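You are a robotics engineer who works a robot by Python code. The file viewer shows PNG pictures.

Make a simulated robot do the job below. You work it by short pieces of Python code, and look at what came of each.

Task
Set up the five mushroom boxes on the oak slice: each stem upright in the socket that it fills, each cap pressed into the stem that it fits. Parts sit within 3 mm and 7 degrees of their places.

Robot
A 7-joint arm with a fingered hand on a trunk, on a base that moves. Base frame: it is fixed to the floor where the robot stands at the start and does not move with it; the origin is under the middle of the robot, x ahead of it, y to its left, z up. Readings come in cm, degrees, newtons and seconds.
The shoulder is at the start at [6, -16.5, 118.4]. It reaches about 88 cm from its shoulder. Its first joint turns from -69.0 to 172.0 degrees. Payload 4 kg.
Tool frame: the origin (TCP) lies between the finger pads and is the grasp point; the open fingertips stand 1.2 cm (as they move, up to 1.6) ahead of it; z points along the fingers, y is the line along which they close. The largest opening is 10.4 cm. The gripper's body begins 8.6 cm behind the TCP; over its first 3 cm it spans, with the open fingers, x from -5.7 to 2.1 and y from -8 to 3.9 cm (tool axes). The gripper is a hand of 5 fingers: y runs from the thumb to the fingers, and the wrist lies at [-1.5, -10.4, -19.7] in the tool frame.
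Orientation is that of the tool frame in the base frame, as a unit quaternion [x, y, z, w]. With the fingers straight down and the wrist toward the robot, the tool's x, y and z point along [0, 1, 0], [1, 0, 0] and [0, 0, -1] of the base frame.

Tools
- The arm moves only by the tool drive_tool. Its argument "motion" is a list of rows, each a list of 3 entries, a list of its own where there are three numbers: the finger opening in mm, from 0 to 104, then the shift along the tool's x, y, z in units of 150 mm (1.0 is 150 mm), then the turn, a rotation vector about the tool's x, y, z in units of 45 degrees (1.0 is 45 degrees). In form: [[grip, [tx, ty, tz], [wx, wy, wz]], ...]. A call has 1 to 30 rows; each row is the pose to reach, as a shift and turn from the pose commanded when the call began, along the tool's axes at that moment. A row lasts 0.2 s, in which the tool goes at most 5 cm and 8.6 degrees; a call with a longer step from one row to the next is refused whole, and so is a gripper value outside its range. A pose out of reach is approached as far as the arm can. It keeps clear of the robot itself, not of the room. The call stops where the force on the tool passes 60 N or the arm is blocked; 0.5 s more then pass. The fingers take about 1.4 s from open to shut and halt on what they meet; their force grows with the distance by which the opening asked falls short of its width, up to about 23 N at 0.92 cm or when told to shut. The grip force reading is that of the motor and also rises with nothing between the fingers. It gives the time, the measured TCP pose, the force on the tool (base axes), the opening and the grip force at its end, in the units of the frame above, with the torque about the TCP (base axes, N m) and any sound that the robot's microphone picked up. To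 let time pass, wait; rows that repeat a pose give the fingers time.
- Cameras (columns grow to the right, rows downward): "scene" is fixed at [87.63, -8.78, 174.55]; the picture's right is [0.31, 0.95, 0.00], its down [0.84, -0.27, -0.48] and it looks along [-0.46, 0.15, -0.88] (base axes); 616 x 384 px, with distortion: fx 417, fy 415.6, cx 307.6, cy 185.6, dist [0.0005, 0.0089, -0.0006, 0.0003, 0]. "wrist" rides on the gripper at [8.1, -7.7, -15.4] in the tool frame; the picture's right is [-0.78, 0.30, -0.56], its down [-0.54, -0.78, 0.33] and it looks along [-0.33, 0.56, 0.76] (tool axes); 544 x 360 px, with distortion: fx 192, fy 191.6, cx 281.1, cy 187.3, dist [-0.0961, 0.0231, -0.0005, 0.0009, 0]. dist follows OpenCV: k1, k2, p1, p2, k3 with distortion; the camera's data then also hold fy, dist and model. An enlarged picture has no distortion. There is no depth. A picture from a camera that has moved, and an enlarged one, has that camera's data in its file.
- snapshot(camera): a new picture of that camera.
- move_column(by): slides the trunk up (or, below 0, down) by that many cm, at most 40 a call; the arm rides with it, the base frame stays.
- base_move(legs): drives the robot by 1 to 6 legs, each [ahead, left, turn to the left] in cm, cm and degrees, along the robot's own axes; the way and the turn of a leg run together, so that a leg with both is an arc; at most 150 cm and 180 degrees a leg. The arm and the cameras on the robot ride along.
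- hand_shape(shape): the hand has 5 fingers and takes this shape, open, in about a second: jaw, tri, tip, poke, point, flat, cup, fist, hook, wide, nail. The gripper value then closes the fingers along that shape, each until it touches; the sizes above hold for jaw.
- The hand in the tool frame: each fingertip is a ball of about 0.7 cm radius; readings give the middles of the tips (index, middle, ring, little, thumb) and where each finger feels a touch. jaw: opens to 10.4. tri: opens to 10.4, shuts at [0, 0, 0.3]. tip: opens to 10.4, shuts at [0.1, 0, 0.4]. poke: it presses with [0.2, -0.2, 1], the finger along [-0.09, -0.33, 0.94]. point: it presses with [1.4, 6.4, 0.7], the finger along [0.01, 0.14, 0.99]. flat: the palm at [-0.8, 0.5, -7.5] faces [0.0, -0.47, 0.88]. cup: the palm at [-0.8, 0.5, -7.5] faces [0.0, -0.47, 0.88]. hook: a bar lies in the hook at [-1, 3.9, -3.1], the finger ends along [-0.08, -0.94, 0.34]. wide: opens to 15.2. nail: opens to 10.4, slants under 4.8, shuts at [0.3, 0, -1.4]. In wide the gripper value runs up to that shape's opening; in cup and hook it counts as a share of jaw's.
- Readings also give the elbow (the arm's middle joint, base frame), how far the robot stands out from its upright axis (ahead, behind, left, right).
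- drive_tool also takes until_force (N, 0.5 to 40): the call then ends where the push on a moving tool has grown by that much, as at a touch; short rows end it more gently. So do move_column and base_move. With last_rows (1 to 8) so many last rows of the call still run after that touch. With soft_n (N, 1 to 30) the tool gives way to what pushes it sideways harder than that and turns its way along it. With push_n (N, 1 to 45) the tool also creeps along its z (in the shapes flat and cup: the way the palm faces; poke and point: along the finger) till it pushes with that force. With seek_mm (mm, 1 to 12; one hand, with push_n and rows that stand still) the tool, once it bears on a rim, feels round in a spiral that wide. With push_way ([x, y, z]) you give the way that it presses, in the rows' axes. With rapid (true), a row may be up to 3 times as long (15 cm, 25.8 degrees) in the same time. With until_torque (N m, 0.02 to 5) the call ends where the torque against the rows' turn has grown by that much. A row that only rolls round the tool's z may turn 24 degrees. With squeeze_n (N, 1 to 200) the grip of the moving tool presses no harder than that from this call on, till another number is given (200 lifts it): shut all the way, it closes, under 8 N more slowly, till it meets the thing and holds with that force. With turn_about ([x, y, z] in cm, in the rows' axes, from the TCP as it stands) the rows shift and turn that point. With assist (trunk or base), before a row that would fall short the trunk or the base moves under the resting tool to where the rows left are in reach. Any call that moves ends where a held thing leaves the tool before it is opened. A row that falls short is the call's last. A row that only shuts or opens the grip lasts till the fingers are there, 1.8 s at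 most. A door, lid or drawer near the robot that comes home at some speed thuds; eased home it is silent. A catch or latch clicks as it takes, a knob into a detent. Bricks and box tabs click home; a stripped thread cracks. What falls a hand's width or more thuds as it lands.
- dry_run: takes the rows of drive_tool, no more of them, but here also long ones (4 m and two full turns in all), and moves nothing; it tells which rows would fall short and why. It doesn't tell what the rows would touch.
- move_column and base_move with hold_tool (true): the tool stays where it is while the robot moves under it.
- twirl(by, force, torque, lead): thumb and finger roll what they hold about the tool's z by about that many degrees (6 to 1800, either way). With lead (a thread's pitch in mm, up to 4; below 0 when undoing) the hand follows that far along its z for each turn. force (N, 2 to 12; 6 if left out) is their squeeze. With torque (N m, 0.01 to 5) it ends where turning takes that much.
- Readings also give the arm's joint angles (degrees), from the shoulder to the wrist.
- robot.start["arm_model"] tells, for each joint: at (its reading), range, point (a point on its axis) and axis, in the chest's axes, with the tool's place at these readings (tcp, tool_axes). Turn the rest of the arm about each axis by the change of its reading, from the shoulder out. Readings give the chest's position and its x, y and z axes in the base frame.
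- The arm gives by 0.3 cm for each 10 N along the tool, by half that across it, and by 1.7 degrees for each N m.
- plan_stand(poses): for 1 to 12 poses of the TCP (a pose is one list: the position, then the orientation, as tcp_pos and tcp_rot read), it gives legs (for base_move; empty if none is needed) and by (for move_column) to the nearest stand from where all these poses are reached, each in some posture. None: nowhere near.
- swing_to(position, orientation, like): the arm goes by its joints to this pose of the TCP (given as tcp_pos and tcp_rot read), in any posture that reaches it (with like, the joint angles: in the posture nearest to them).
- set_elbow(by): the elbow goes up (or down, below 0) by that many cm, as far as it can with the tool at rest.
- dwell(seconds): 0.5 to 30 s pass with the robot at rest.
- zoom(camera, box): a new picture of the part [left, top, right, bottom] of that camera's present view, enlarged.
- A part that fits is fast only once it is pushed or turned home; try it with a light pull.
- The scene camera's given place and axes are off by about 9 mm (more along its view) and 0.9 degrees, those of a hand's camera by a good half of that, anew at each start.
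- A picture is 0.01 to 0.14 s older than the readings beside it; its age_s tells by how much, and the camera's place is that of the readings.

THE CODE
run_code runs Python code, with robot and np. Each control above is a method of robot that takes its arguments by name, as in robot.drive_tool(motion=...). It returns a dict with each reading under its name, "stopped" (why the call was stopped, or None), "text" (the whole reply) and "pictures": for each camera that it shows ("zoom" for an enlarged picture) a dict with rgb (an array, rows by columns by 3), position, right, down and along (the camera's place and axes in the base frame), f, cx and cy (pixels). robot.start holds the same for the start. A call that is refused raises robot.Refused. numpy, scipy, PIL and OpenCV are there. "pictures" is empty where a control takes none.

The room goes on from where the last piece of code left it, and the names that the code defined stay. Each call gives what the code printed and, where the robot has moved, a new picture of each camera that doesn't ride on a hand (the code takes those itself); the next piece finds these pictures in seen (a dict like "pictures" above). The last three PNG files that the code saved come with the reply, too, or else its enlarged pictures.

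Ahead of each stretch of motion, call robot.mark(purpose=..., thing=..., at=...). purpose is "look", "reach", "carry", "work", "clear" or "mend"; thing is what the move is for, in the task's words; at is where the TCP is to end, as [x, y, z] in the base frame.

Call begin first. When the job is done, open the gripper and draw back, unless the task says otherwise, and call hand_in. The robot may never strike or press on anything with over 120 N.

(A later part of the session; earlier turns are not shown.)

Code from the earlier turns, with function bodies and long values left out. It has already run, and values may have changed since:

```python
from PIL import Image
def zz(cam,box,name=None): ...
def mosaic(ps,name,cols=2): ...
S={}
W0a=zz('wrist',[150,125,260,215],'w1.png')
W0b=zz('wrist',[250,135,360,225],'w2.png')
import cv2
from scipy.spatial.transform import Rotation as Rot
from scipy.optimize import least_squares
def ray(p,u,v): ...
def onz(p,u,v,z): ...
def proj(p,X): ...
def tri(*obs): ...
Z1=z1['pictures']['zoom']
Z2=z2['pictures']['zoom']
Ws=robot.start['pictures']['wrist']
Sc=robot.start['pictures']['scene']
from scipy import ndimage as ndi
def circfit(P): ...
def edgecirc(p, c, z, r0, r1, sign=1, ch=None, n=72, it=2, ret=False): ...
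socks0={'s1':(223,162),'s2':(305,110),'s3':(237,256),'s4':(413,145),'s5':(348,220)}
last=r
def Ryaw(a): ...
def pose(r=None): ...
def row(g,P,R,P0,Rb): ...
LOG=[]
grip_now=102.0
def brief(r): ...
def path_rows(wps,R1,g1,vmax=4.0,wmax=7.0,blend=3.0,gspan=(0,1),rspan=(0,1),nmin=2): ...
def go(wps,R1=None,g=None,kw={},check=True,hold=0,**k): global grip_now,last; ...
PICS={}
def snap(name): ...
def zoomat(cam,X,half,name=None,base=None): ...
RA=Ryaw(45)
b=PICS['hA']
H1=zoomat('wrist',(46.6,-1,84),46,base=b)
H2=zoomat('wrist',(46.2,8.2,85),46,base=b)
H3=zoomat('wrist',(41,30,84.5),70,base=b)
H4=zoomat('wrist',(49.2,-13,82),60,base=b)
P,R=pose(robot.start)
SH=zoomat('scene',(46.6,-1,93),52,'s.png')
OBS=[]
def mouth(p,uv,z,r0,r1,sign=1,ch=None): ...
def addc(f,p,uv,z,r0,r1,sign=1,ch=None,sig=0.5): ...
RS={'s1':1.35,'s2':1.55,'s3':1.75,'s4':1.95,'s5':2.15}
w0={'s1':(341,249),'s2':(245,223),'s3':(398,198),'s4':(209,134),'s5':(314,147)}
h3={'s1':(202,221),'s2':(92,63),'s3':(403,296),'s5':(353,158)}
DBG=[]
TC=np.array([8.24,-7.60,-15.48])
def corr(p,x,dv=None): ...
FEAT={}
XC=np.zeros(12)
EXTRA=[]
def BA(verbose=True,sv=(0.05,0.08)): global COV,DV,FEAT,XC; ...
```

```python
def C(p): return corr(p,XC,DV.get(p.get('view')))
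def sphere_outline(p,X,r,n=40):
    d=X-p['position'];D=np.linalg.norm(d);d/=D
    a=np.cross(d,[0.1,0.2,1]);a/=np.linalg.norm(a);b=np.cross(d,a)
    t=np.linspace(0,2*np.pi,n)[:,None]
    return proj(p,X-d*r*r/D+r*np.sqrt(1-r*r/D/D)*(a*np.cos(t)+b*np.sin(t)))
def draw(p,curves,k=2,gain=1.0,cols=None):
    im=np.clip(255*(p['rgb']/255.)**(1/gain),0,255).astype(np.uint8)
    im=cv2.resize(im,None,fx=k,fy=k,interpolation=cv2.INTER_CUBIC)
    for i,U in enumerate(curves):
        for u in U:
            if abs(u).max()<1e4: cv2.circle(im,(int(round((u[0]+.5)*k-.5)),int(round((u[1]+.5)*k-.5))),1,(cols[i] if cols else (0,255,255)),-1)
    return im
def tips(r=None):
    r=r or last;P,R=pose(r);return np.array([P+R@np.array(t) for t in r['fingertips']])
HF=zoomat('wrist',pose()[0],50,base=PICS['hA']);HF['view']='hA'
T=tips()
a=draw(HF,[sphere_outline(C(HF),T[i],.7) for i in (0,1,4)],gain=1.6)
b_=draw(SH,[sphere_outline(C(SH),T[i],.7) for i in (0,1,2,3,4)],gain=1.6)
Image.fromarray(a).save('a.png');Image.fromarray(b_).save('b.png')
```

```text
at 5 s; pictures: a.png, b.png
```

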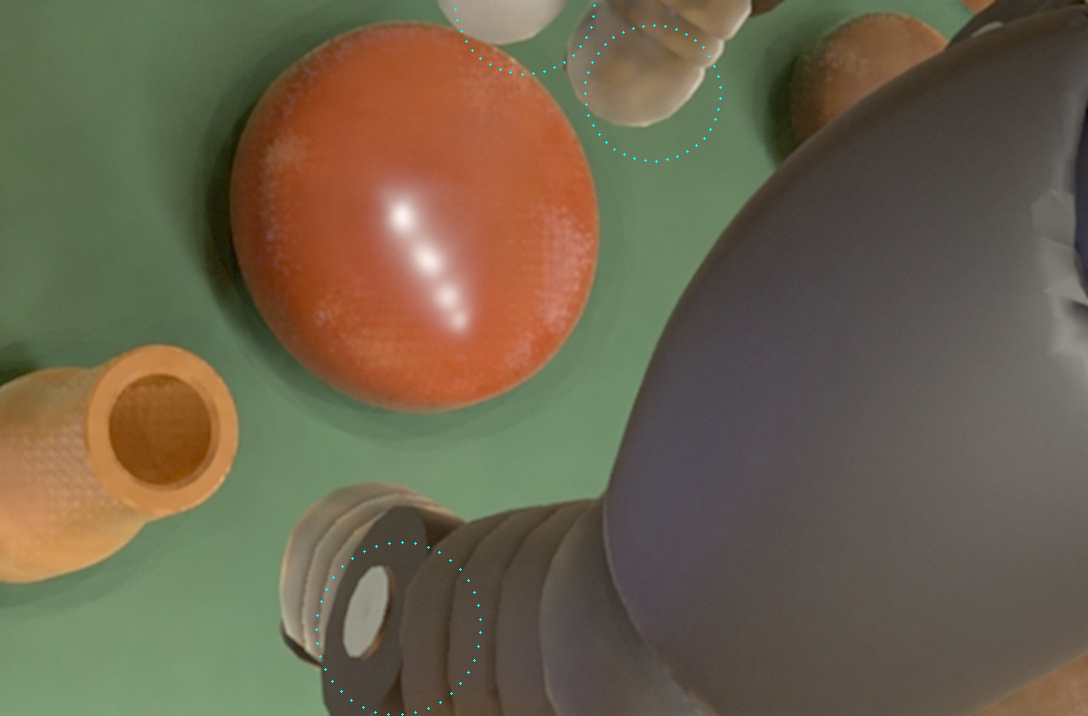

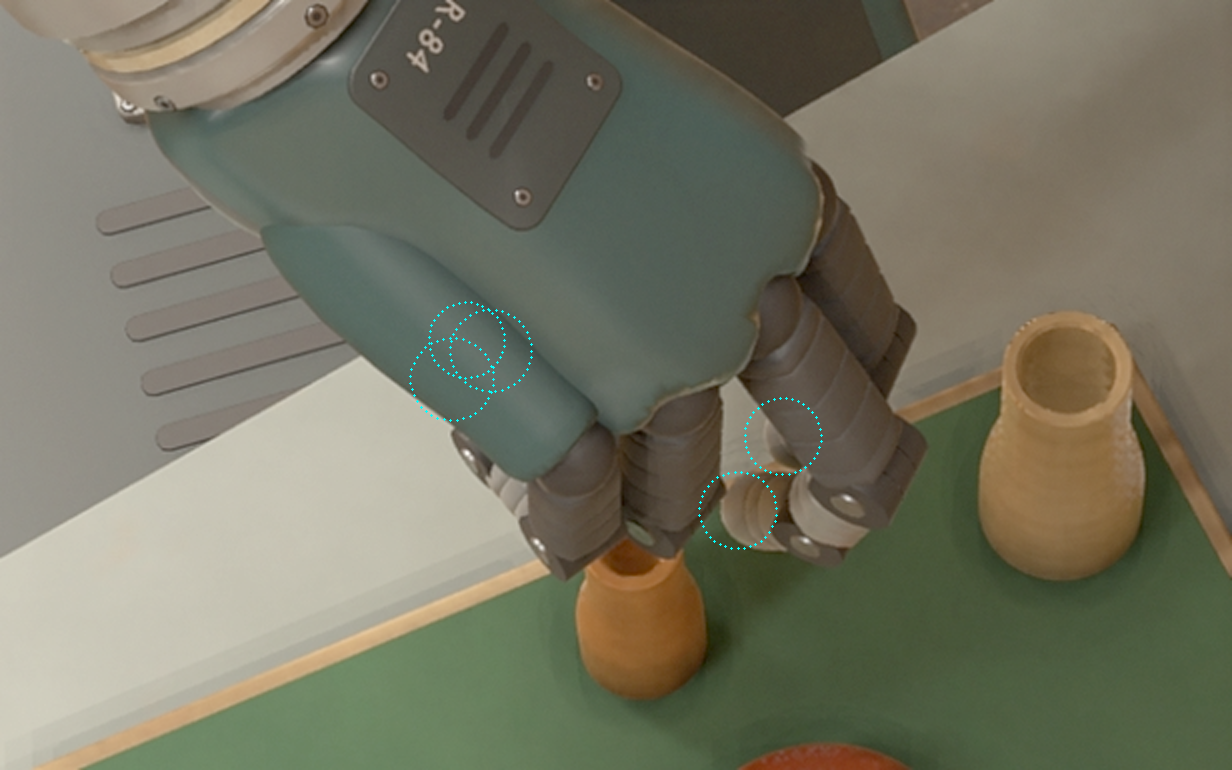

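```python
HF2=zoomat('wrist',(T[0]+T[1])/2,46,base=PICS['hA']);HF2['view']='hA'
a=draw(HF2,[sphere_outline(C(HF2),T[i],.7) for i in (0,1,4)],gain=1.5,k=3)
print(proj(C(HF2),T)*3, HF2['f'])
Image.fromarray(a[200:900,400:1400]).save('a.png')
b_=draw(SH,[sphere_outline(C(SH),T[i],.7) for i in (0,1)],gain=1.6,k=6)
Image.fromarray(b_[1100:1800,1900:2900]).save('b.png');print(proj(C(SH),T)*6-[1900,1100])
```

```text
[[ 676.61  375.04]
 [ 885.78  520.56]
 [1708.73 1012.34]
 [2004.95 1112.49]
 [ 469.49 1396.82]] 1114.2
[[ 446.56  207.1 ]
 [ 311.32  428.36]
 [-429.66  -50.36]
 [-546.33   35.39]
 [-502.34  -81.51]]
at 5 s; pictures: a.png, b.png
```

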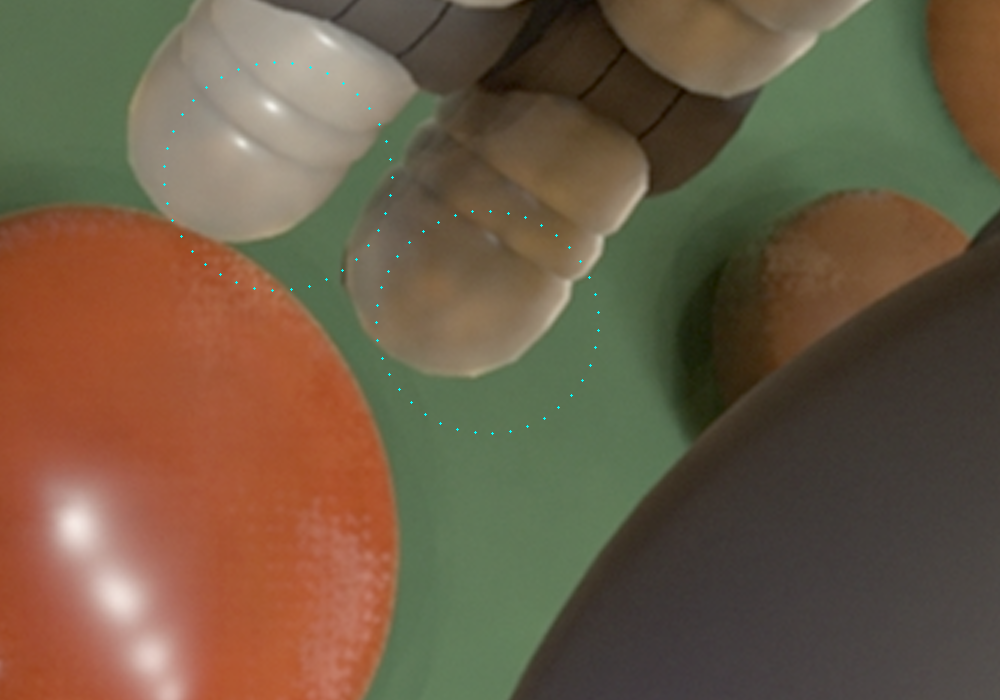

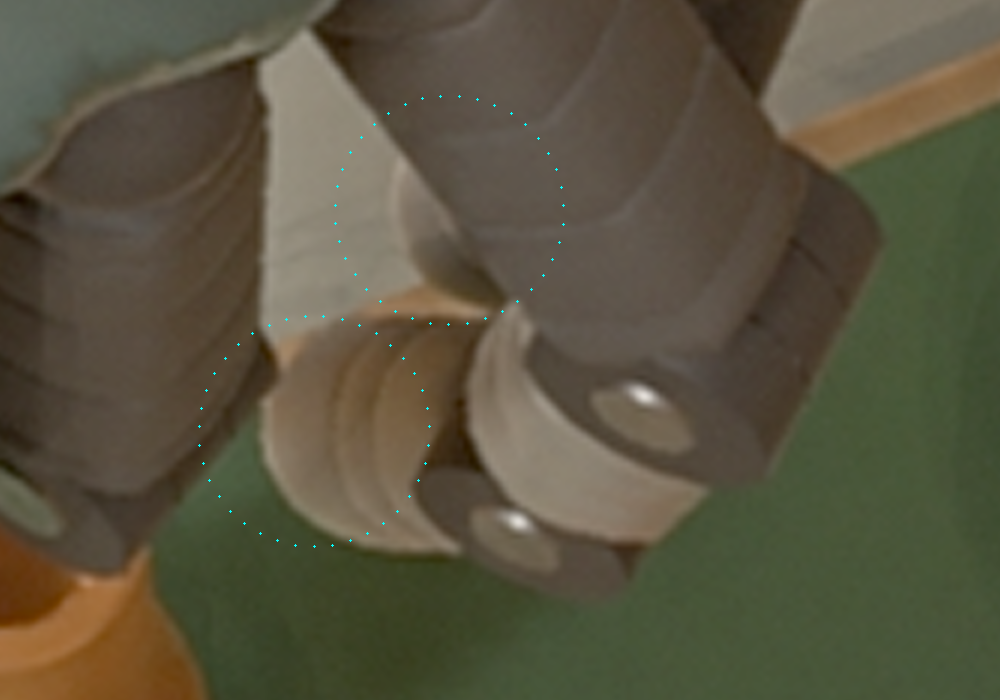

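```python
KNOWN=[(HF2,T[0].copy(),(641/3-.33,329/3-.33),4),(HF2,T[1].copy(),(857/3-.33,466/3-.33),4),(SH,T[1].copy(),((376+1900)/6-.4,(425+1100)/6-.4),3),(SH,T[0].copy(),((511+1900)/6-.4,(195+1100)/6-.4),3)]
def ek(x,F,dv):
    r=[]
    for p,X,uv,s in KNOWN: r+=list((proj(corr(p,x,dv.get(p.get('view'))),X)[0]-uv)/s)
    return r
EXTRA=[ek];BA();print(np.round(ek(XC,FEAT,DV),1))
def scene_on(f,z):
    o=[o for o in OBS if o[0]==f and o[1]['cam']=='scene'][0];return onz(C(o[1]),o[2],o[3],z)
# felt height
print(tri((C(H4),221,336),(C(S['b']),9,126)))
print(tri((C(H2),53,161),(C(W0b),104,279)))
Image.fromarray(draw(H1,[],k=2,gain=1.3)).save('a.png')
```

```text
cam [-0.01 -0.01  0.41  0.02 -0.14 -0.07  0.49  0.77 -0.38 -0.21 -0.03  0.25] 
sd  [0.37 0.36 0.39 0.22 0.22 0.21 0.09 0.1  0.17 0.13 0.13 0.22] cost 5.612439469391868
A [46.2  -1.2  85.95] +- [0.07 0.06 0.1 ]
C [45.91  7.98 87.49] +- [0.07 0.05 0.09]
s1 [38.27 26.33 84.3 ] +- [0.12 0.09 0.12]
s2 [36.1 33.2 84.3] +- [0.14 0.11 0.12]
s3 [45.16 24.48 84.31] +- [0.1  0.08 0.12]
s4 [40.91 38.91 84.31] +- [0.15 0.12 0.12]
s5 [44.88 32.33 84.31] +- [0.13 0.1  0.12]
hA [ 0.   -0.02  0.    0.    0.01 -0.02]
start [-0. -0.  0. -0. -0.  0.]
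res [ 0.3 -0.2  0.3 -0.  -0.   0.1 -0.2  0.1  0.2  0.1  0.1 -0.3  0.2  0.  -0.4  0.1 -0.   0.4 -0.1  0.  -0.1 -0.1 -0.2  0.1 -0.2 -0.1  0.  -0.   0.  -0.   0.
  0.   0.   0.1 -0.  -0.   0.1  0.1]
[ 0.5 -0.3 -0.2  0.4 -0.2 -0.3 -0.3  0.3]
(array([ 46.15, -17.59,  80.91]), [np.float64(0.26), np.float64(0.26)])
(array([42.61, 10.27, 80.72]), [np.float64(0.02), np.float64(0.02)])
at 5 s; pictures: a.png
```

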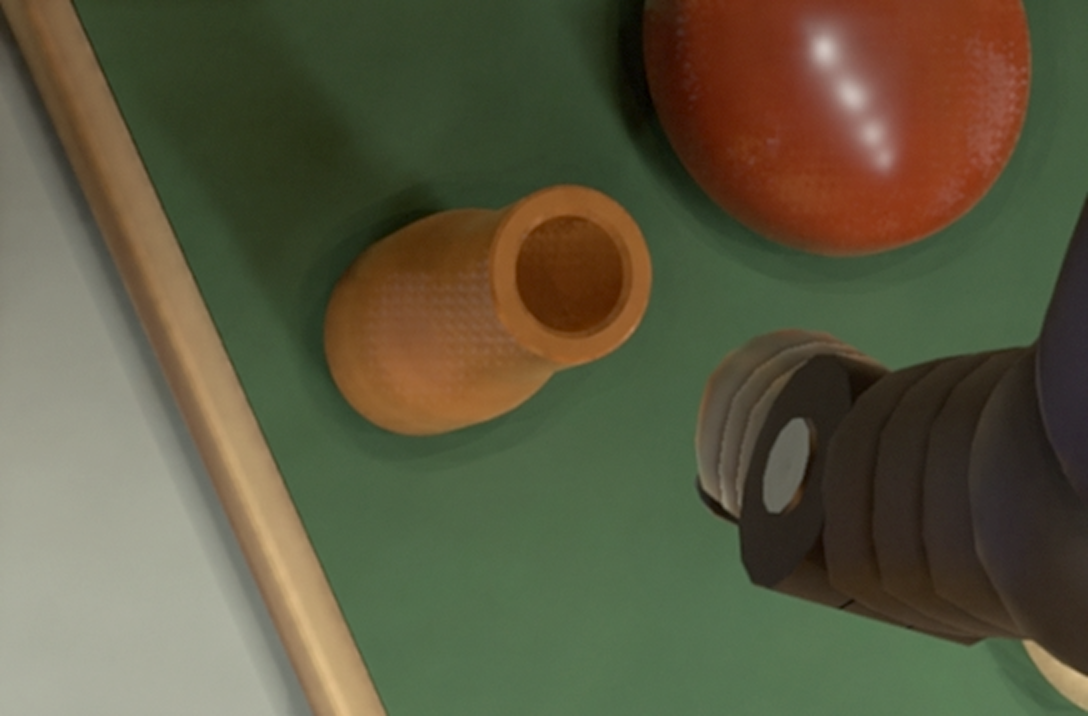

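```python
def notgreen(p):
    im=ndi.gaussian_filter(p['rgb'].astype(float),(0.6,0.6,0))
    return (im[...,0]-im[...,1])/(im.sum(2)+10)+0.04
def hull(p,c,zs,m=None):
    q=C(p);m=notgreen(p) if m is None else m;out=[]
    t=np.linspace(0,2*np.pi,90)
    for z in zs:
        best=0
        for r in np.arange(0.1,3.4,0.01):
            U=proj(q,np.c_[c[0]+r*np.cos(t),c[1]+r*np.sin(t),np.full(90,z)])
            if (ndi.map_coordinates(m,[U[:,1],U[:,0]],order=1,mode='nearest')<0).sum()>1: break
            best=r
        out.append(best)
    return np.array(out)
zs=np.arange(80.4,86.3,0.3);print(zs);print(2*hull(H1,FEAT['A'],zs));print(2*hull(S['a'],FEAT['A'],zs))
zs=np.arange(80.4,87.8,0.3);print(zs);print(2*hull(H2,FEAT['C'],zs));print(2*hull(S['a'],FEAT['C'],zs))
for f,p in (('A',S['a']),('C',S['a']),('B',S['d']),('D',S['d']),('E',S['c'])):
    for zt in np.arange(85.5,90.6,0.4):
        c=scene_on(f,zt)
        h=2*hull(p,c,[80.7,81.2,81.7,82.2,82.7,83.2])
        if h[0]>1.5: print(f,round(zt,1),c,h)
```

```text
[80.4 80.7 81.  81.3 81.6 81.9 82.2 82.5 82.8 83.1 83.4 83.7 84.  84.3 84.6 84.9 85.2 85.5 85.8 86.1]
[2.06 2.26 2.46 2.6  2.6  2.6  2.6  2.6  2.58 2.5  2.38 2.26 2.16 2.06 2.02 1.96 1.96 1.98 1.98 1.86]
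[1.96 2.2  2.42 2.6  2.62 2.62 2.62 2.62 2.6  2.52 2.38 2.26 2.18 2.08 2.04 2.02 2.02 2.04 2.12 2.14]
[80.4 80.7 81.  81.3 81.6 81.9 82.2 82.5 82.8 83.1 83.4 83.7 84.  84.3 84.6 84.9 85.2 85.5 85.8 86.1 86.4 86.7 87.  87.3 87.6]
[2.64 2.9  3.18 3.4  3.42 3.42 3.44 3.44 3.42 3.34 3.26 3.14 3.   2.88 2.76 2.66 2.62 2.6  2.6  2.6  2.6  2.6  2.6  2.6  2.56]
[2.66 2.92 3.18 3.4  3.42 3.44 3.44 3.44 3.42 3.38 3.28 3.18 3.04 2.92 2.82 2.74 2.7  2.68 2.66 2.66 2.66 2.72 2.78 2.94 3.04]
A 85.5 [45.99 -1.16 85.5 ] [2.56 2.64 2.66 2.64 2.5  2.3 ]
A 85.9 [46.18 -1.19 85.9 ] [2.26 2.58 2.64 2.64 2.62 2.46]
A 86.3 [46.37 -1.23 86.3 ] [1.9  2.32 2.6  2.62 2.62 2.6 ]
A 86.7 [46.55 -1.26 86.7 ] [1.52 1.96 2.36 2.6  2.6  2.62]
C 85.5 [44.95  8.37 85.5 ] [3.52 3.4  3.2  3.   2.86 2.76]
C 85.9 [45.14  8.29 85.9 ] [3.5  3.48 3.36 3.16 2.96 2.82]
C 86.3 [45.33  8.21 86.3 ] [3.5  3.5  3.46 3.32 3.1  2.92]
C 86.7 [45.52  8.14 86.7 ] [3.46 3.48 3.48 3.42 3.26 3.06]
C 87.1 [45.71  8.06 87.1 ] [3.32 3.46 3.46 3.46 3.4  3.22]
C 87.5 [45.91  7.98 87.5 ] [2.94 3.36 3.44 3.44 3.44 3.36]
C 87.9 [46.1  7.9 87.9] [2.54 2.98 3.38 3.42 3.42 3.42]
C 88.3 [46.29  7.83 88.3 ] [2.12 2.58 3.02 3.38 3.42 3.42]
C 88.7 [46.48  7.75 88.7 ] [1.72 2.18 2.62 3.08 3.38 3.4 ]
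B 85.5 [61.99 -9.75 85.5 ] [2.76 2.62 2.56 2.44 2.38 2.38]
B 85.9 [62.1  -9.75 85.9 ] [2.82 2.68 2.64 2.54 2.44 2.38]
B 86.3 [62.22 -9.74 86.3 ] [2.74 2.78 2.7  2.62 2.46 2.4 ]
B 86.7 [62.33 -9.74 86.7 ] [2.66 2.74 2.78 2.72 2.56 2.48]
B 87.1 [62.45 -9.73 87.1 ] [2.46 2.66 2.74 2.82 2.68 2.5 ]
B 87.5 [62.56 -9.73 87.5 ] [2.24 2.5  2.66 2.74 2.8  2.58]
B 87.9 [62.68 -9.72 87.9 ] [2.02 2.26 2.52 2.64 2.74 2.74]
B 88.3 [62.79 -9.72 88.3 ] [1.78 2.04 2.3  2.54 2.66 2.74]
B 88.7 [62.91 -9.72 88.7 ] [1.56 1.8  2.06 2.32 2.56 2.66]
D 85.5 [68.93  3.04 85.5 ] [3.66 3.54 3.44 3.34 3.28 3.2 ]
D 85.9 [69.01  2.99 85.9 ] [3.74 3.62 3.52 3.4  3.3  3.24]
D 86.3 [69.1   2.94 86.3 ] [3.82 3.72 3.6  3.48 3.38 3.26]
D 86.7 [69.18  2.89 86.7 ] [3.86 3.8  3.68 3.56 3.46 3.36]
D 87.1 [69.26  2.83 87.1 ] [3.84 3.84 3.76 3.64 3.52 3.42]
D 87.5 [69.35  2.78 87.5 ] [3.82 3.82 3.8  3.72 3.6  3.48]
D 87.9 [69.43  2.73 87.9 ] [3.8  3.8  3.8  3.78 3.68 3.58]
D 88.3 [69.52  2.67 88.3 ] [3.72 3.78 3.78 3.8  3.76 3.66]
D 88.7 [69.6   2.62 88.7 ] [3.54 3.72 3.76 3.76 3.78 3.74]
D 89.1 [69.68  2.57 89.1 ] [3.36 3.54 3.72 3.74 3.76 3.76]
D 89.5 [69.77  2.51 89.5 ] [3.16 3.36 3.56 3.72 3.74 3.74]
D 89.9 [69.85  2.46 89.9 ] [2.98 3.18 3.36 3.56 3.7  3.72]
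D 90.3 [69.93  2.41 90.3 ] [2.78 2.98 3.18 3.38 3.56 3.7 ]
E 85.5 [60.67  7.41 85.5 ] [3.76 3.64 3.54 3.46 3.38 3.36]
E 85.9 [60.79  7.34 85.9 ] [3.86 3.72 3.6  3.5  3.42 3.36]
E 86.3 [60.91  7.27 86.3 ] [3.96 3.82 3.68 3.56 3.46 3.38]
E 86.7 [61.03  7.19 86.7 ] [4.08 3.92 3.76 3.62 3.5  3.42]
E 87.1 [61.15  7.12 87.1 ] [4.18 4.04 3.88 3.72 3.58 3.48]
E 87.5 [61.27  7.05 87.5 ] [4.24 4.14 4.   3.84 3.7  3.58]
E 87.9 [61.39  6.98 87.9 ] [4.26 4.22 4.12 3.96 3.8  3.68]
E 88.3 [61.51  6.9  88.3 ] [4.24 4.24 4.18 4.08 3.92 3.76]
E 88.7 [61.63  6.83 88.7 ] [4.2  4.22 4.22 4.16 4.04 3.86]
E 89.1 [61.75  6.76 89.1 ] [4.16 4.18 4.2  4.18 4.12 4.  ]
E 89.5 [61.87  6.68 89.5 ] [3.94 4.16 4.16 4.18 4.16 4.08]
E 89.9 [61.99  6.61 89.9 ] [3.68 3.96 4.14 4.14 4.16 4.14]
E 90.3 [62.11  6.54 90.3 ] [3.42 3.7  3.98 4.12 4.12 4.14]
at 5 s; pictures: none, as the robot has not moved
```

```python
robot.mark(purpose='reach',thing='smallest stem',at=[46.2,-1.2,85.45])
go([(46.2,-1.2,89),(46.2,-1.2,85.45)],RA,38,vmax=2.0)
def close(sq=10,g=0):
    global last,grip_now
    last=robot.drive_tool(motion=[[g,[0,0,0],[0,0,0]]]*2,squeeze_n=sq);grip_now=g;LOG.append(last);brief(last);print(last['fingertips'],[l for l in last['text'].split('\n') if 'touch' in l or 'sound' in l])
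p=snap('gA0');GA0=zoomat('wrist',(46.2,-1.2,84.5),46,base=p);GA0['view']='gA0'
def circ3(c,r,n=60,R=np.eye(3)):
    t=np.linspace(0,2*np.pi,n);return np.array(c)+np.c_[r*np.cos(t),r*np.sin(t),0*t]@R.T
T=tips();q=C(GA0)
Image.fromarray(draw(GA0,[proj(q,circ3(FEAT['A'],.98)),proj(q,circ3([46.2,-1.2,81.2],1.3))]+[sphere_outline(q,T[i],.7) for i in (0,1,4)],gain=1.4)).save('a.png')
```

```text
t 6.9 tcp [46.28, -1.1, 85.45] rot [0.384, 0.923, -0.003, -0.003] F [-0.1, 0.1, 0.2] M [0.0, 0.0, -0.01] w 3.83 gf 0.1 stopped None
at 7 s; pictures: scene, a.png
```

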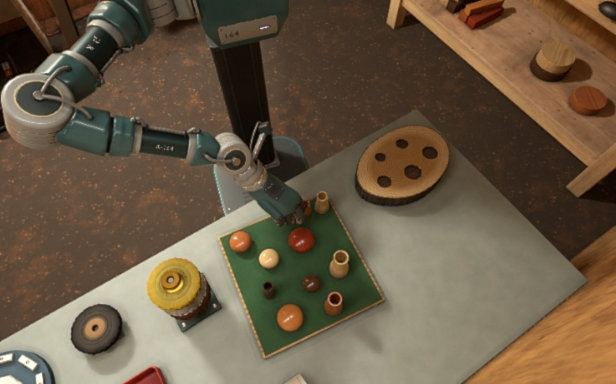

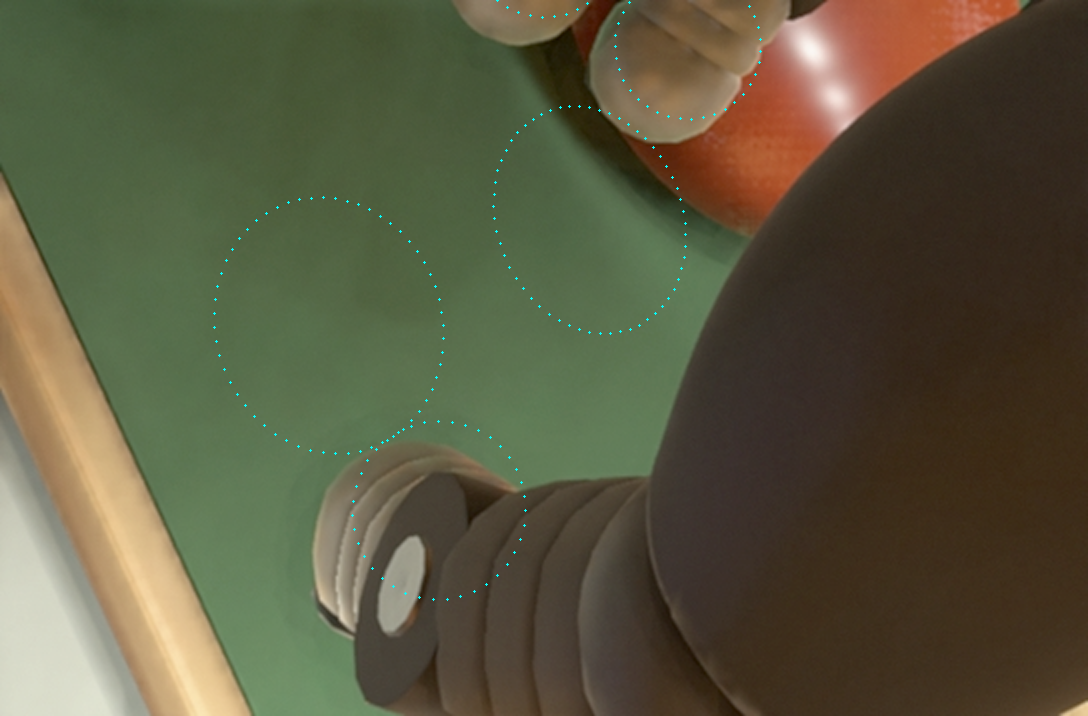

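```python
print(last['text'])
p=robot.snapshot(camera='wrist')['pictures']['wrist']
Image.fromarray(draw(p,[],k=2,gain=1.3)).save('a.png')
s=zz('scene',[250,170,352,234]);s['cam']='scene'
Image.fromarray(draw(s,[],k=2,gain=1.3)).save('b.png')
Pp,Rp=pose(LOG[0]);
_l=last;last=LOG[0];_g=grip_now;grip_now=46
print(np.array([[r[0]]+r[1]+r[2] for r in path_rows([(46.2,-1.2,89),(46.2,-1.2,85.45)],RA,38,vmax=2.0)]))
last=_l;grip_now=_g
```

```text
time_s: 6.9
tcp_pos: [46.28, -1.1, 85.45]
tcp_rot: [0.384, 0.923, -0.003, -0.003]
ft_force: [-0.1, 0.1, 0.2]
moment: [0.0, 0.0, -0.01]
gripper_width: 3.83
grasp_force: 0.1
shape: tri
fingertips: [[0.94, 2.57, 0.36], [-0.86, 2.53, 0.41], [-2.51, -0.66, -5.61], [-3.74, -0.79, -6.23], [0.03, -2.71, 0.32]]
joint angles: [98.5, 38.7, -124.9, 119.4, 43.8, -36.0, 61.7]
elbow: [33.5, -36.54, 120.84]
joints allow a turn about the tool's z of: [130.0, -20.0]
trunk travel left (down, up): [-67.9, 23.1]
robot x, y, heading: [0.01, 0.06, 0.0]
stands out: [52.3, 24.0, 24.0, 44.4]
chest position: [0.23, -0.3, 117.99]
chest axes: [[1.0, 0.0, -0.0026], [0.0, 1.0, 0.0022], [0.0026, -0.0022, 1.0]]
[[45.4   0.   -0.01  0.04  0.   -0.    0.  ]
 [43.6   0.   -0.02  0.15  0.   -0.    0.  ]
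 [41.8   0.   -0.03  0.26  0.   -0.    0.  ]
 [40.    0.   -0.04  0.38  0.01 -0.    0.  ]
 [38.5   0.   -0.04  0.47  0.01 -0.    0.  ]
 [38.    0.   -0.04  0.5   0.01 -0.    0.01]]
at 7 s; pictures: a.png, b.png
```

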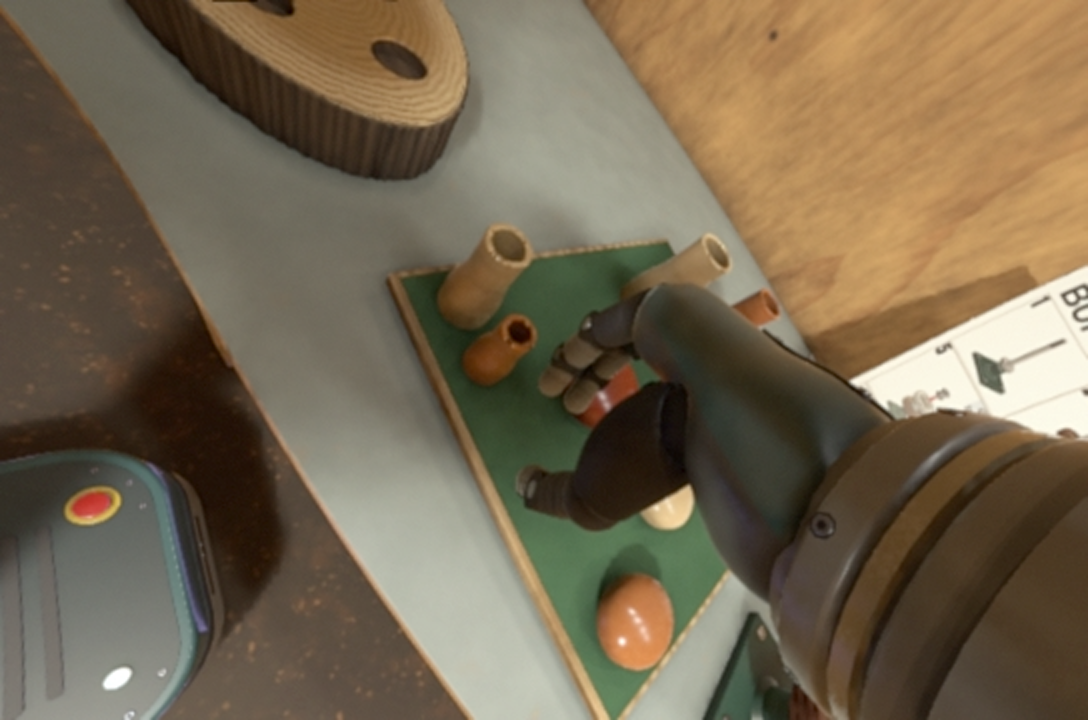

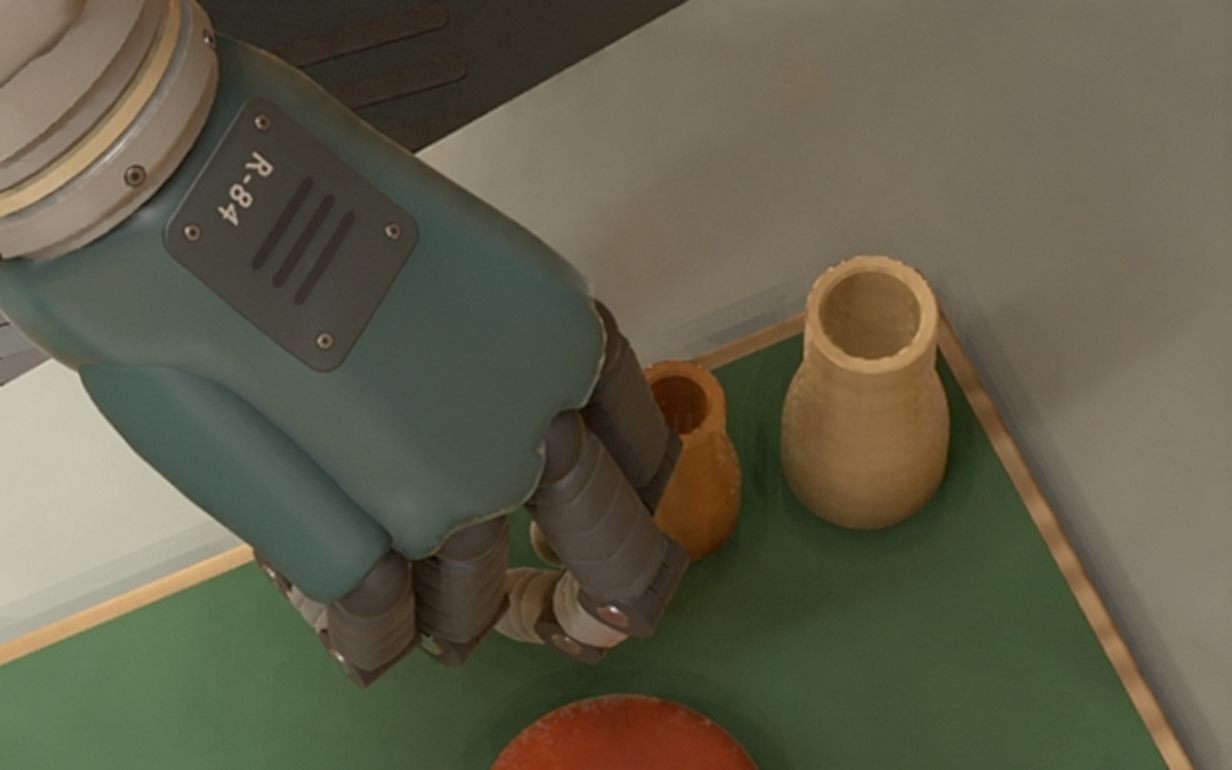

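```python
def zw(X,half=46,view=None):
    b=robot.snapshot(camera='wrist')['pictures']['wrist'];b['cam']='wrist'
    u=corr(b,XC);p=zoomat('wrist',X,half,base=u);p['view']=view
    return p
def campose(p):
    # tool pose implied by the picture's camera data
    A=np.c_[p['right'],p['down'],p['along']];R=A@ACAM.T;return p['position']-R@TC,R
_A=[pose(robot.start)[1].T@np.c_[Ws['right'],Ws['down'],Ws['along']],pose(LOG[0])[1].T@np.c_[H1['right'],H1['down'],H1['along']]]
ACAM=Rot.from_matrix(_A).mean().as_matrix();print(np.degrees(Rot.from_matrix(_A[0].T@_A[1]).as_rotvec()))
G1=zw((46,5.5,84),50,'gA0')
print(campose(G1)[0],Rot.from_matrix(campose(G1)[1]).as_quat().round(4).tolist(),campose(GA0)[0],campose(H1)[0],G1['age_s'])
q=C(G1)
Image.fromarray(draw(G1,[proj(q,circ3(FEAT['C'],1.3)),proj(q,circ3([*FEAT['C'][:2],81.2],1.7))],k=2,gain=1.3)).save('a.png')
s=robot.snapshot(camera='scene')['pictures']['scene']
d=np.abs(s['rgb'].astype(int)-Sc['rgb']).max(2).astype(np.uint8)
Image.fromarray(cv2.resize(np.clip(d*3.,0,255).astype(np.uint8),None,fx=2,fy=2)).save('b.png')
```

```text
[-0.23  0.02 -0.1 ]
[46.05 -1.27 85.22] [0.3846, 0.9231, -0.0028, -0.0017] [46.05 -1.27 85.22] [46.66 -0.85 93.01] 0.037
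at 7 s; pictures: a.png, b.png
```

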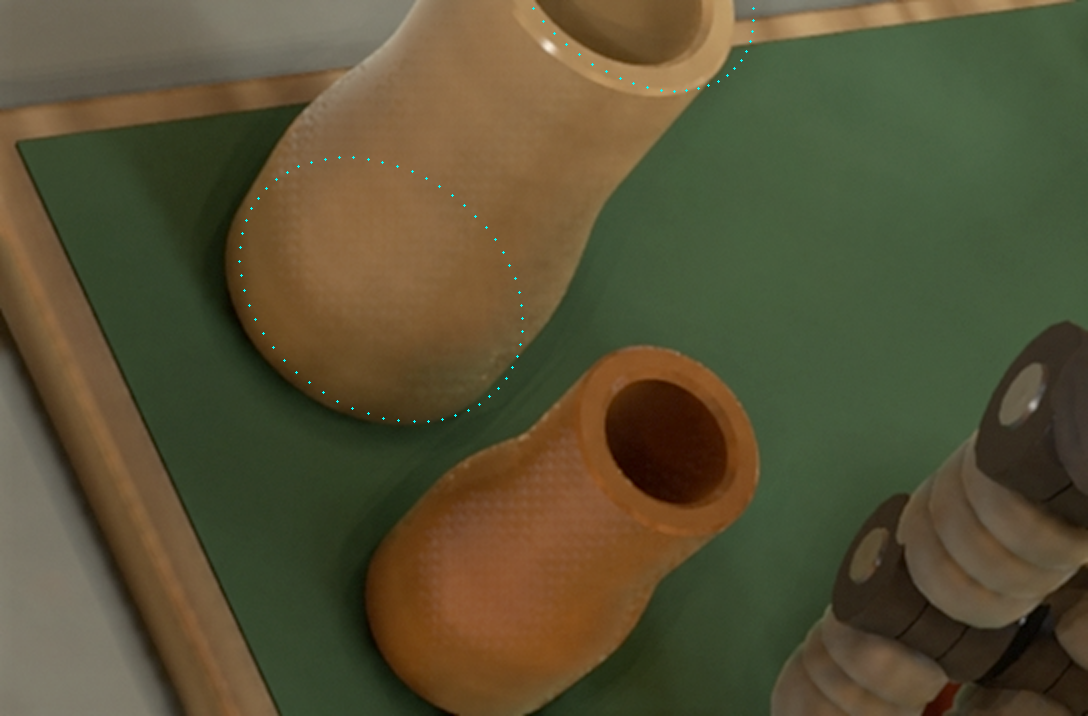

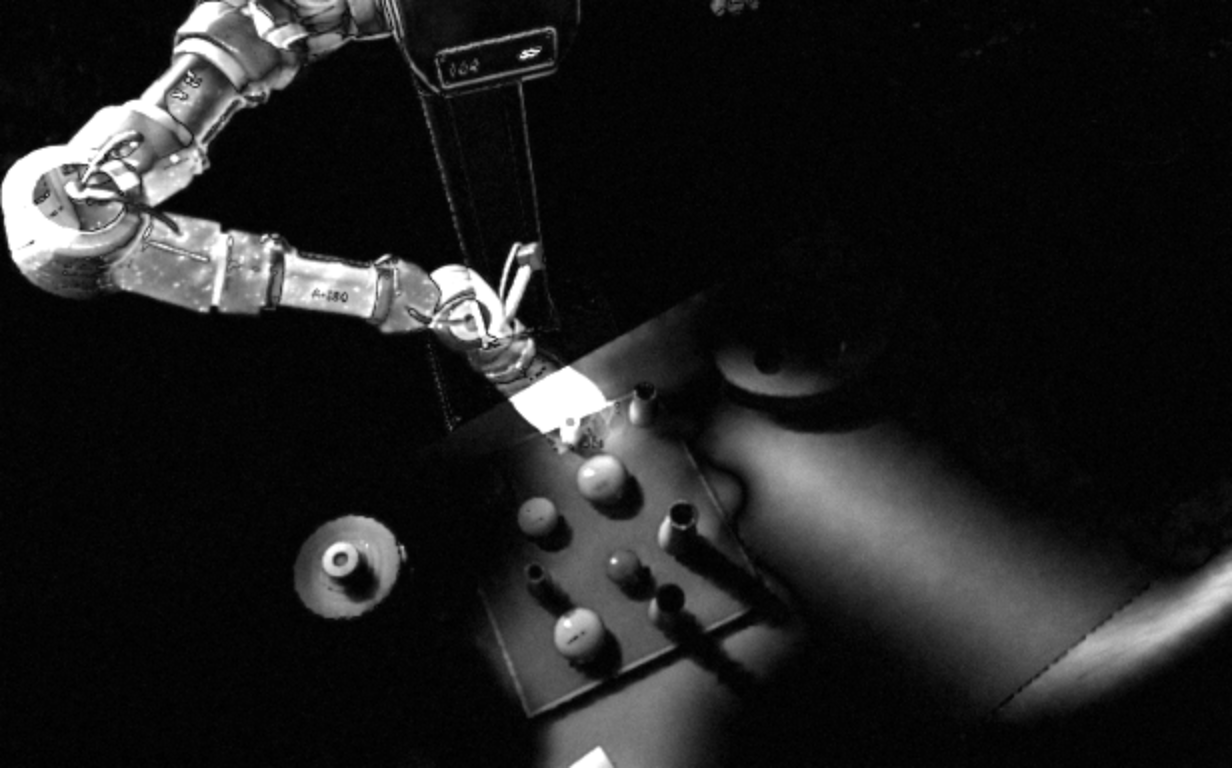

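```python
last=robot.dwell(seconds=0.5);brief(last);print(last['chest position'],last['joint angles'])
G1=zw((46,5.5,85.5),55,'gA1')
print(campose(G1)[0],Rot.from_matrix(campose(G1)[1]).as_quat().round(4).tolist())
print(robot.dry_run(motion=[[38,[0,0,0],[0,0,0]]])['text'], tips())
q=C(G1)
Image.fromarray(draw(G1,[proj(q,circ3(FEAT['C'],1.3)),proj(q,circ3([*FEAT['C'][:2],81.2],1.7))]+[sphere_outline(q,tips()[i],.7) for i in (0,1,4)],k=2,gain=1.3)).save('a.png')
```

```text
t 7.4 tcp [46.29, -1.09, 85.49] rot [0.384, 0.923, -0.003, -0.002] F [0.2, -0.6, -0.5] M [-0.04, -0.01, 0.02] w 3.83 gf 0.0 stopped None
[0.22, -0.3, 118.01] [98.4, 38.7, -124.9, 119.4, 43.8, -36.0, 61.7]
[46.06 -1.25 85.25] [0.3844, 0.9231, -0.0026, -0.0013]
every row is in reach
fingertips at the last pose, as now bent (base frame): [[47.5, 1.3, 85.0], [48.8, 0.0, 85.0], [47.6, -3.4, 91.0], [48.3, -4.3, 91.6], [44.4, -3.1, 85.1]] [[47.45  1.39 85.11]
 [48.69  0.08 85.06]
 [47.62 -3.31 91.1 ]
 [48.4  -4.27 91.72]
 [44.34 -2.98 85.19]]
at 7 s; pictures: scene, a.png
```

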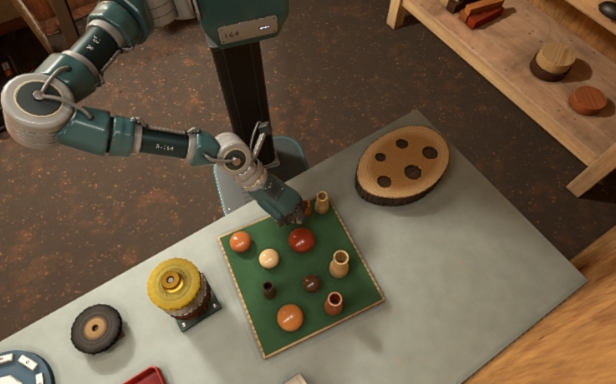

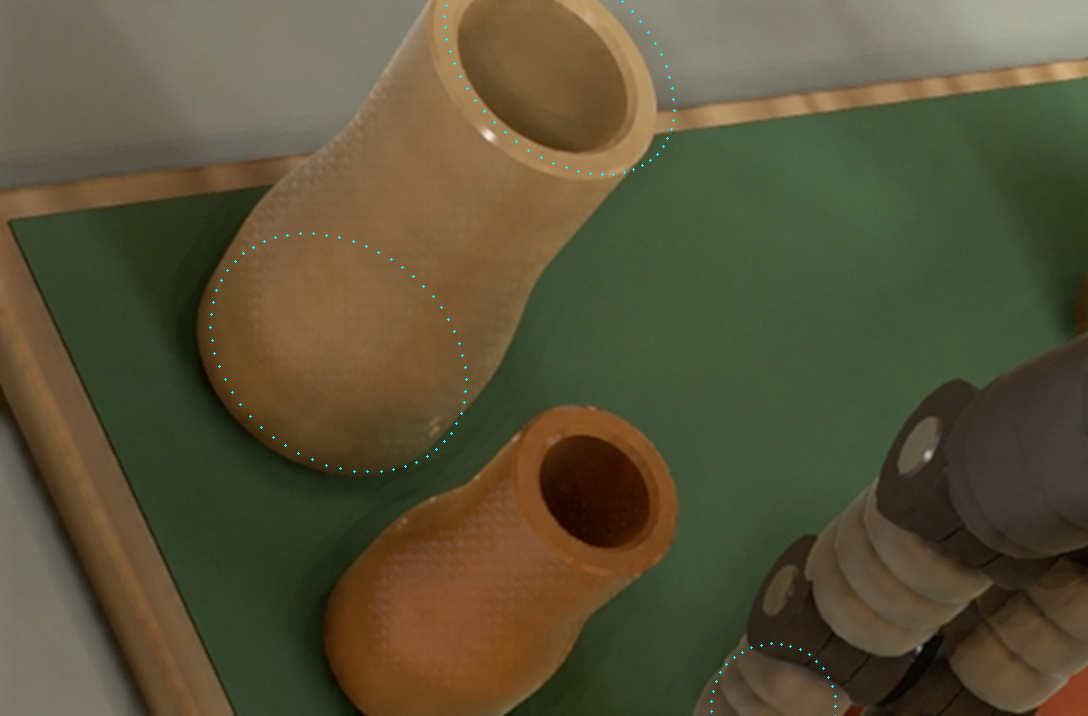

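```python
def predict(f,p,z=None):
    X=FEAT[f] if f in FEAT else scene_on(f,z);return X,proj(C(p),X)[0]
def addview(view,fs,half=46):
    for f,r0,r1,z in fs:
        X=FEAT[f] if f in FEAT else scene_on(f,z)
        p=zw(X,half,view);uv=proj(C(p),X)[0]
        addc(f,p,uv,X[2],r0,r1)
DBG=[]
addview('gA1',[('C',.75,1.15,0),('s3',1.4,2.1,0),('E',1.0,1.5,89.5)])
G2=zw((46,4,85.5),46,'gA1')
DBG.append(cv2.resize(G2['rgb'],(364,240)))
mosaic(DBG,'m1.png',cols=4);DBG=[]
GF=zw(pose()[0]+[0,1,0],46,'gA1')
Image.fromarray(draw(GF,[],k=2,gain=1.3)).save('a.png')
Image.fromarray(draw(G2,[],k=2,gain=1.3)).save('b.png')
```

```text
C wrist [45.4   8.65  0.94] D 1.87 e 0.006 [267.14 193.81]
s3 wrist [44.67 24.78  1.68] D 3.36 e 0.012 [276.26 183.25]
E wrist [60.92  7.49  1.2 ] D 2.40 e 0.025 [258.13 192.72]
at 7 s; pictures: m1.png, a.png, b.png
```

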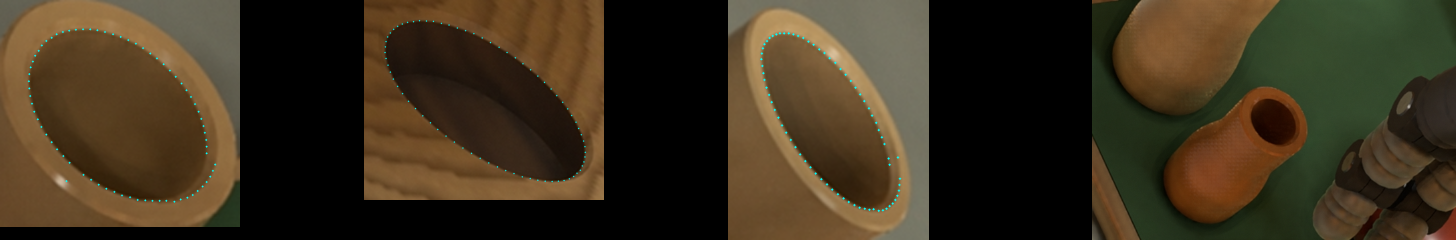

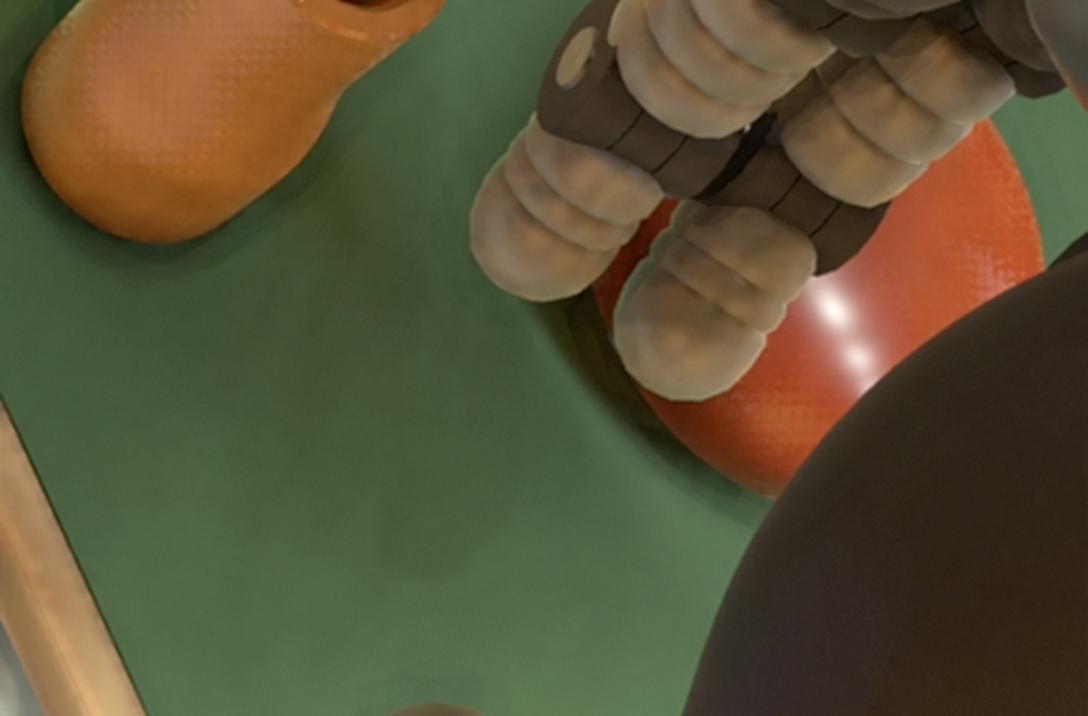

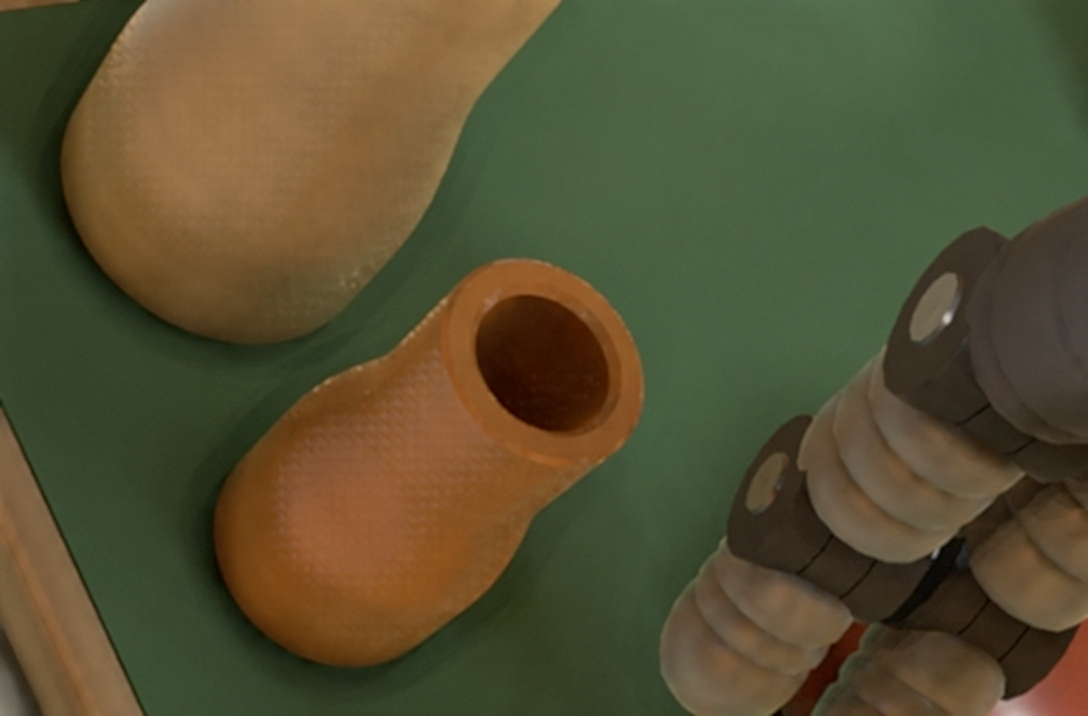

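```python
VIEW={'start':pose(robot.start),'hA':pose(LOG[0]),'gA1':pose(),'gA0':pose(LOG[1]),'tool':(np.zeros(3),np.eye(3))}
def corr(p,x,dv=None,view=None):
    q=dict(p)
    if p['cam']=='scene':
        A=np.c_[p['right'],p['down'],p['along']]
        A2=A@Rot.from_rotvec(np.radians(x[3:6])).as_matrix();pos=p['position']+A@x[0:3]
    else:
        P,R=VIEW.get(view or p.get('view')) or pose()
        if dv is not None: P=P+dv[:3];R=Rot.from_rotvec(np.radians(dv[3:])).as_matrix()@R
        A=R@ACAM;A2=A@Rot.from_rotvec(np.radians(x[9:12])).as_matrix();pos=P+R@TC+A@x[6:9]
    q['position']=pos;q['right'],q['down'],q['along']=A2.T
    return q
def CT(p): return corr(p,XC,None,'tool')
ft0=np.array(LOG[0]['fingertips']);ft1=(np.array(LOG[1]['fingertips'])+np.array(last['fingertips']))/2
KT=[(HF2,ft0[0],(641/3-.33,329/3-.33),4),(HF2,ft0[1],(857/3-.33,466/3-.33),4),(GF,ft1[0],(545/2-.25,227/2-.25),4),(GF,ft1[1],(688/2-.25,328/2-.25),4)]
KS=[(SH,'hA',ft0[1],((376+1900)/6-.4,(425+1100)/6-.4),3),(SH,'hA',ft0[0],((511+1900)/6-.4,(195+1100)/6-.4),3)]
def ek(x,F,dv):
    r=[]
    for p,X,uv,s in KT: r+=list((proj(corr(p,x,None,'tool'),X)[0]-uv)/s)
    for p,v,X,uv,s in KS:
        P,R=VIEW[v];d=dv[v];r+=list((proj(corr(p,x),P+d[:3]+Rot.from_rotvec(np.radians(d[3:])).as_matrix()@R@X)[0]-uv)/s)
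    return r
EXTRA=[ek]
OBS=[(f,p,u,v,(1.5 if (f in 'ABCDE' and p['cam']=='wrist' and p['f']>900) else s)) for f,p,u,v,s in OBS]
BA(sv=(0.15,0.2));print(np.round(ek(XC,FEAT,DV),1))
for v,p in (('start',W0a),('hA',H1),('gA1',G1)): print(v,'cam-implied minus reading',campose(p)[0]-VIEW[v][0],np.degrees(Rot.from_matrix(campose(p)[1]@VIEW[v][1].T).as_rotvec()))
```

```text
cam [ 0.04 -0.02  0.6   0.01 -0.14 -0.2   0.49  0.82 -0.31 -0.14 -0.04  0.18] 
sd  [0.37 0.37 0.47 0.22 0.23 0.25 0.08 0.08 0.17 0.19 0.18 0.24] cost 6.389169550659619
A [46.24 -1.14 85.96] +- [0.13 0.12 0.15]
C [45.93  8.02 87.52] +- [0.12 0.11 0.14]
E [61.87  6.75 89.55] +- [0.15 0.13 0.16]
s1 [38.27 26.32 84.35] +- [0.16 0.14 0.17]
s2 [36.1  33.18 84.35] +- [0.17 0.16 0.17]
s3 [45.15 24.48 84.35] +- [0.15 0.13 0.17]
s4 [40.88 38.88 84.35] +- [0.19 0.18 0.17]
s5 [44.86 32.32 84.35] +- [0.17 0.16 0.17]
gA1 [-0.07 -0.07 -0.03  0.03  0.01 -0.01]
hA [ 0.03  0.05  0.   -0.03  0.06 -0.01]
start [ 0.04  0.02  0.04  0.05 -0.06  0.03]
res [ 0.3 -0.2  0.4 -0.  -0.   0.  -0.1  0.1  0.2  0.1  0.  -0.2  0.1  0.  -0.3  0.   0.   0.3 -0.2  0.1 -0.1 -0.1 -0.1  0.1 -0.2 -0.2 -0.   0.1  0.  -0.   0.
  0.1 -0.   0.   0.1 -0.2  0.   0.1  0.1 -0.  -0.1  0.  -0.  -0.   0.1  0.2]
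[ 0.6 -0.2 -0.   0.5 -0.3 -0.4 -0.   0.1 -0.3 -0.2 -0.3  0.4]
start cam-implied minus reading [-0.01  0.01  0.02] [ 0.07 -0.1   0.03]
hA cam-implied minus reading [ 0.01 -0.01 -0.01] [-0.12  0.02 -0.03]
gA1 cam-implied minus reading [-0.23 -0.16 -0.24] [ 0.01 -0.09 -0.04]
at 7 s; pictures: none, as the robot has not moved
```

```python
def silpts(q,m,model,n=None):
    pass
def rimfit(p,c,z,r,q=None,ch=(1,-1,0),arc=None,w=0.2):
    q=q or C(p);qq=dict(q)
    f,e,P=edgecirc(qq,c,z,r-w,r+w,-1,ch,it=2,ret=True)
    return f,e,P
q=C(G2)
cA=onz(q,543/2,362/2,85.96);print(cA)
f,e,P=edgecirc(q,cA,85.96,.45,.8,1,None,it=3,ret=True);print(f,e)
Anew=np.array([cA[0],cA[1],85.96])
Image.fromarray(draw(G2,[proj(q,circ3(Anew,.98)),proj(q,circ3([*Anew[:2],81.2],1.3))],k=2,gain=1.3)).save('a.png')
SA=zoomat('scene',Anew,52);q=C(SA)
Image.fromarray(draw(SA,[proj(q,circ3(Anew,.98)),proj(q,circ3([*Anew[:2],81.2],1.3))],k=2,gain=1.3)).save('b.png')
```

```text
[45.86  4.   85.96]
[45.86  4.    0.65] 0.004344514317825454
at 7 s; pictures: a.png, b.png
```

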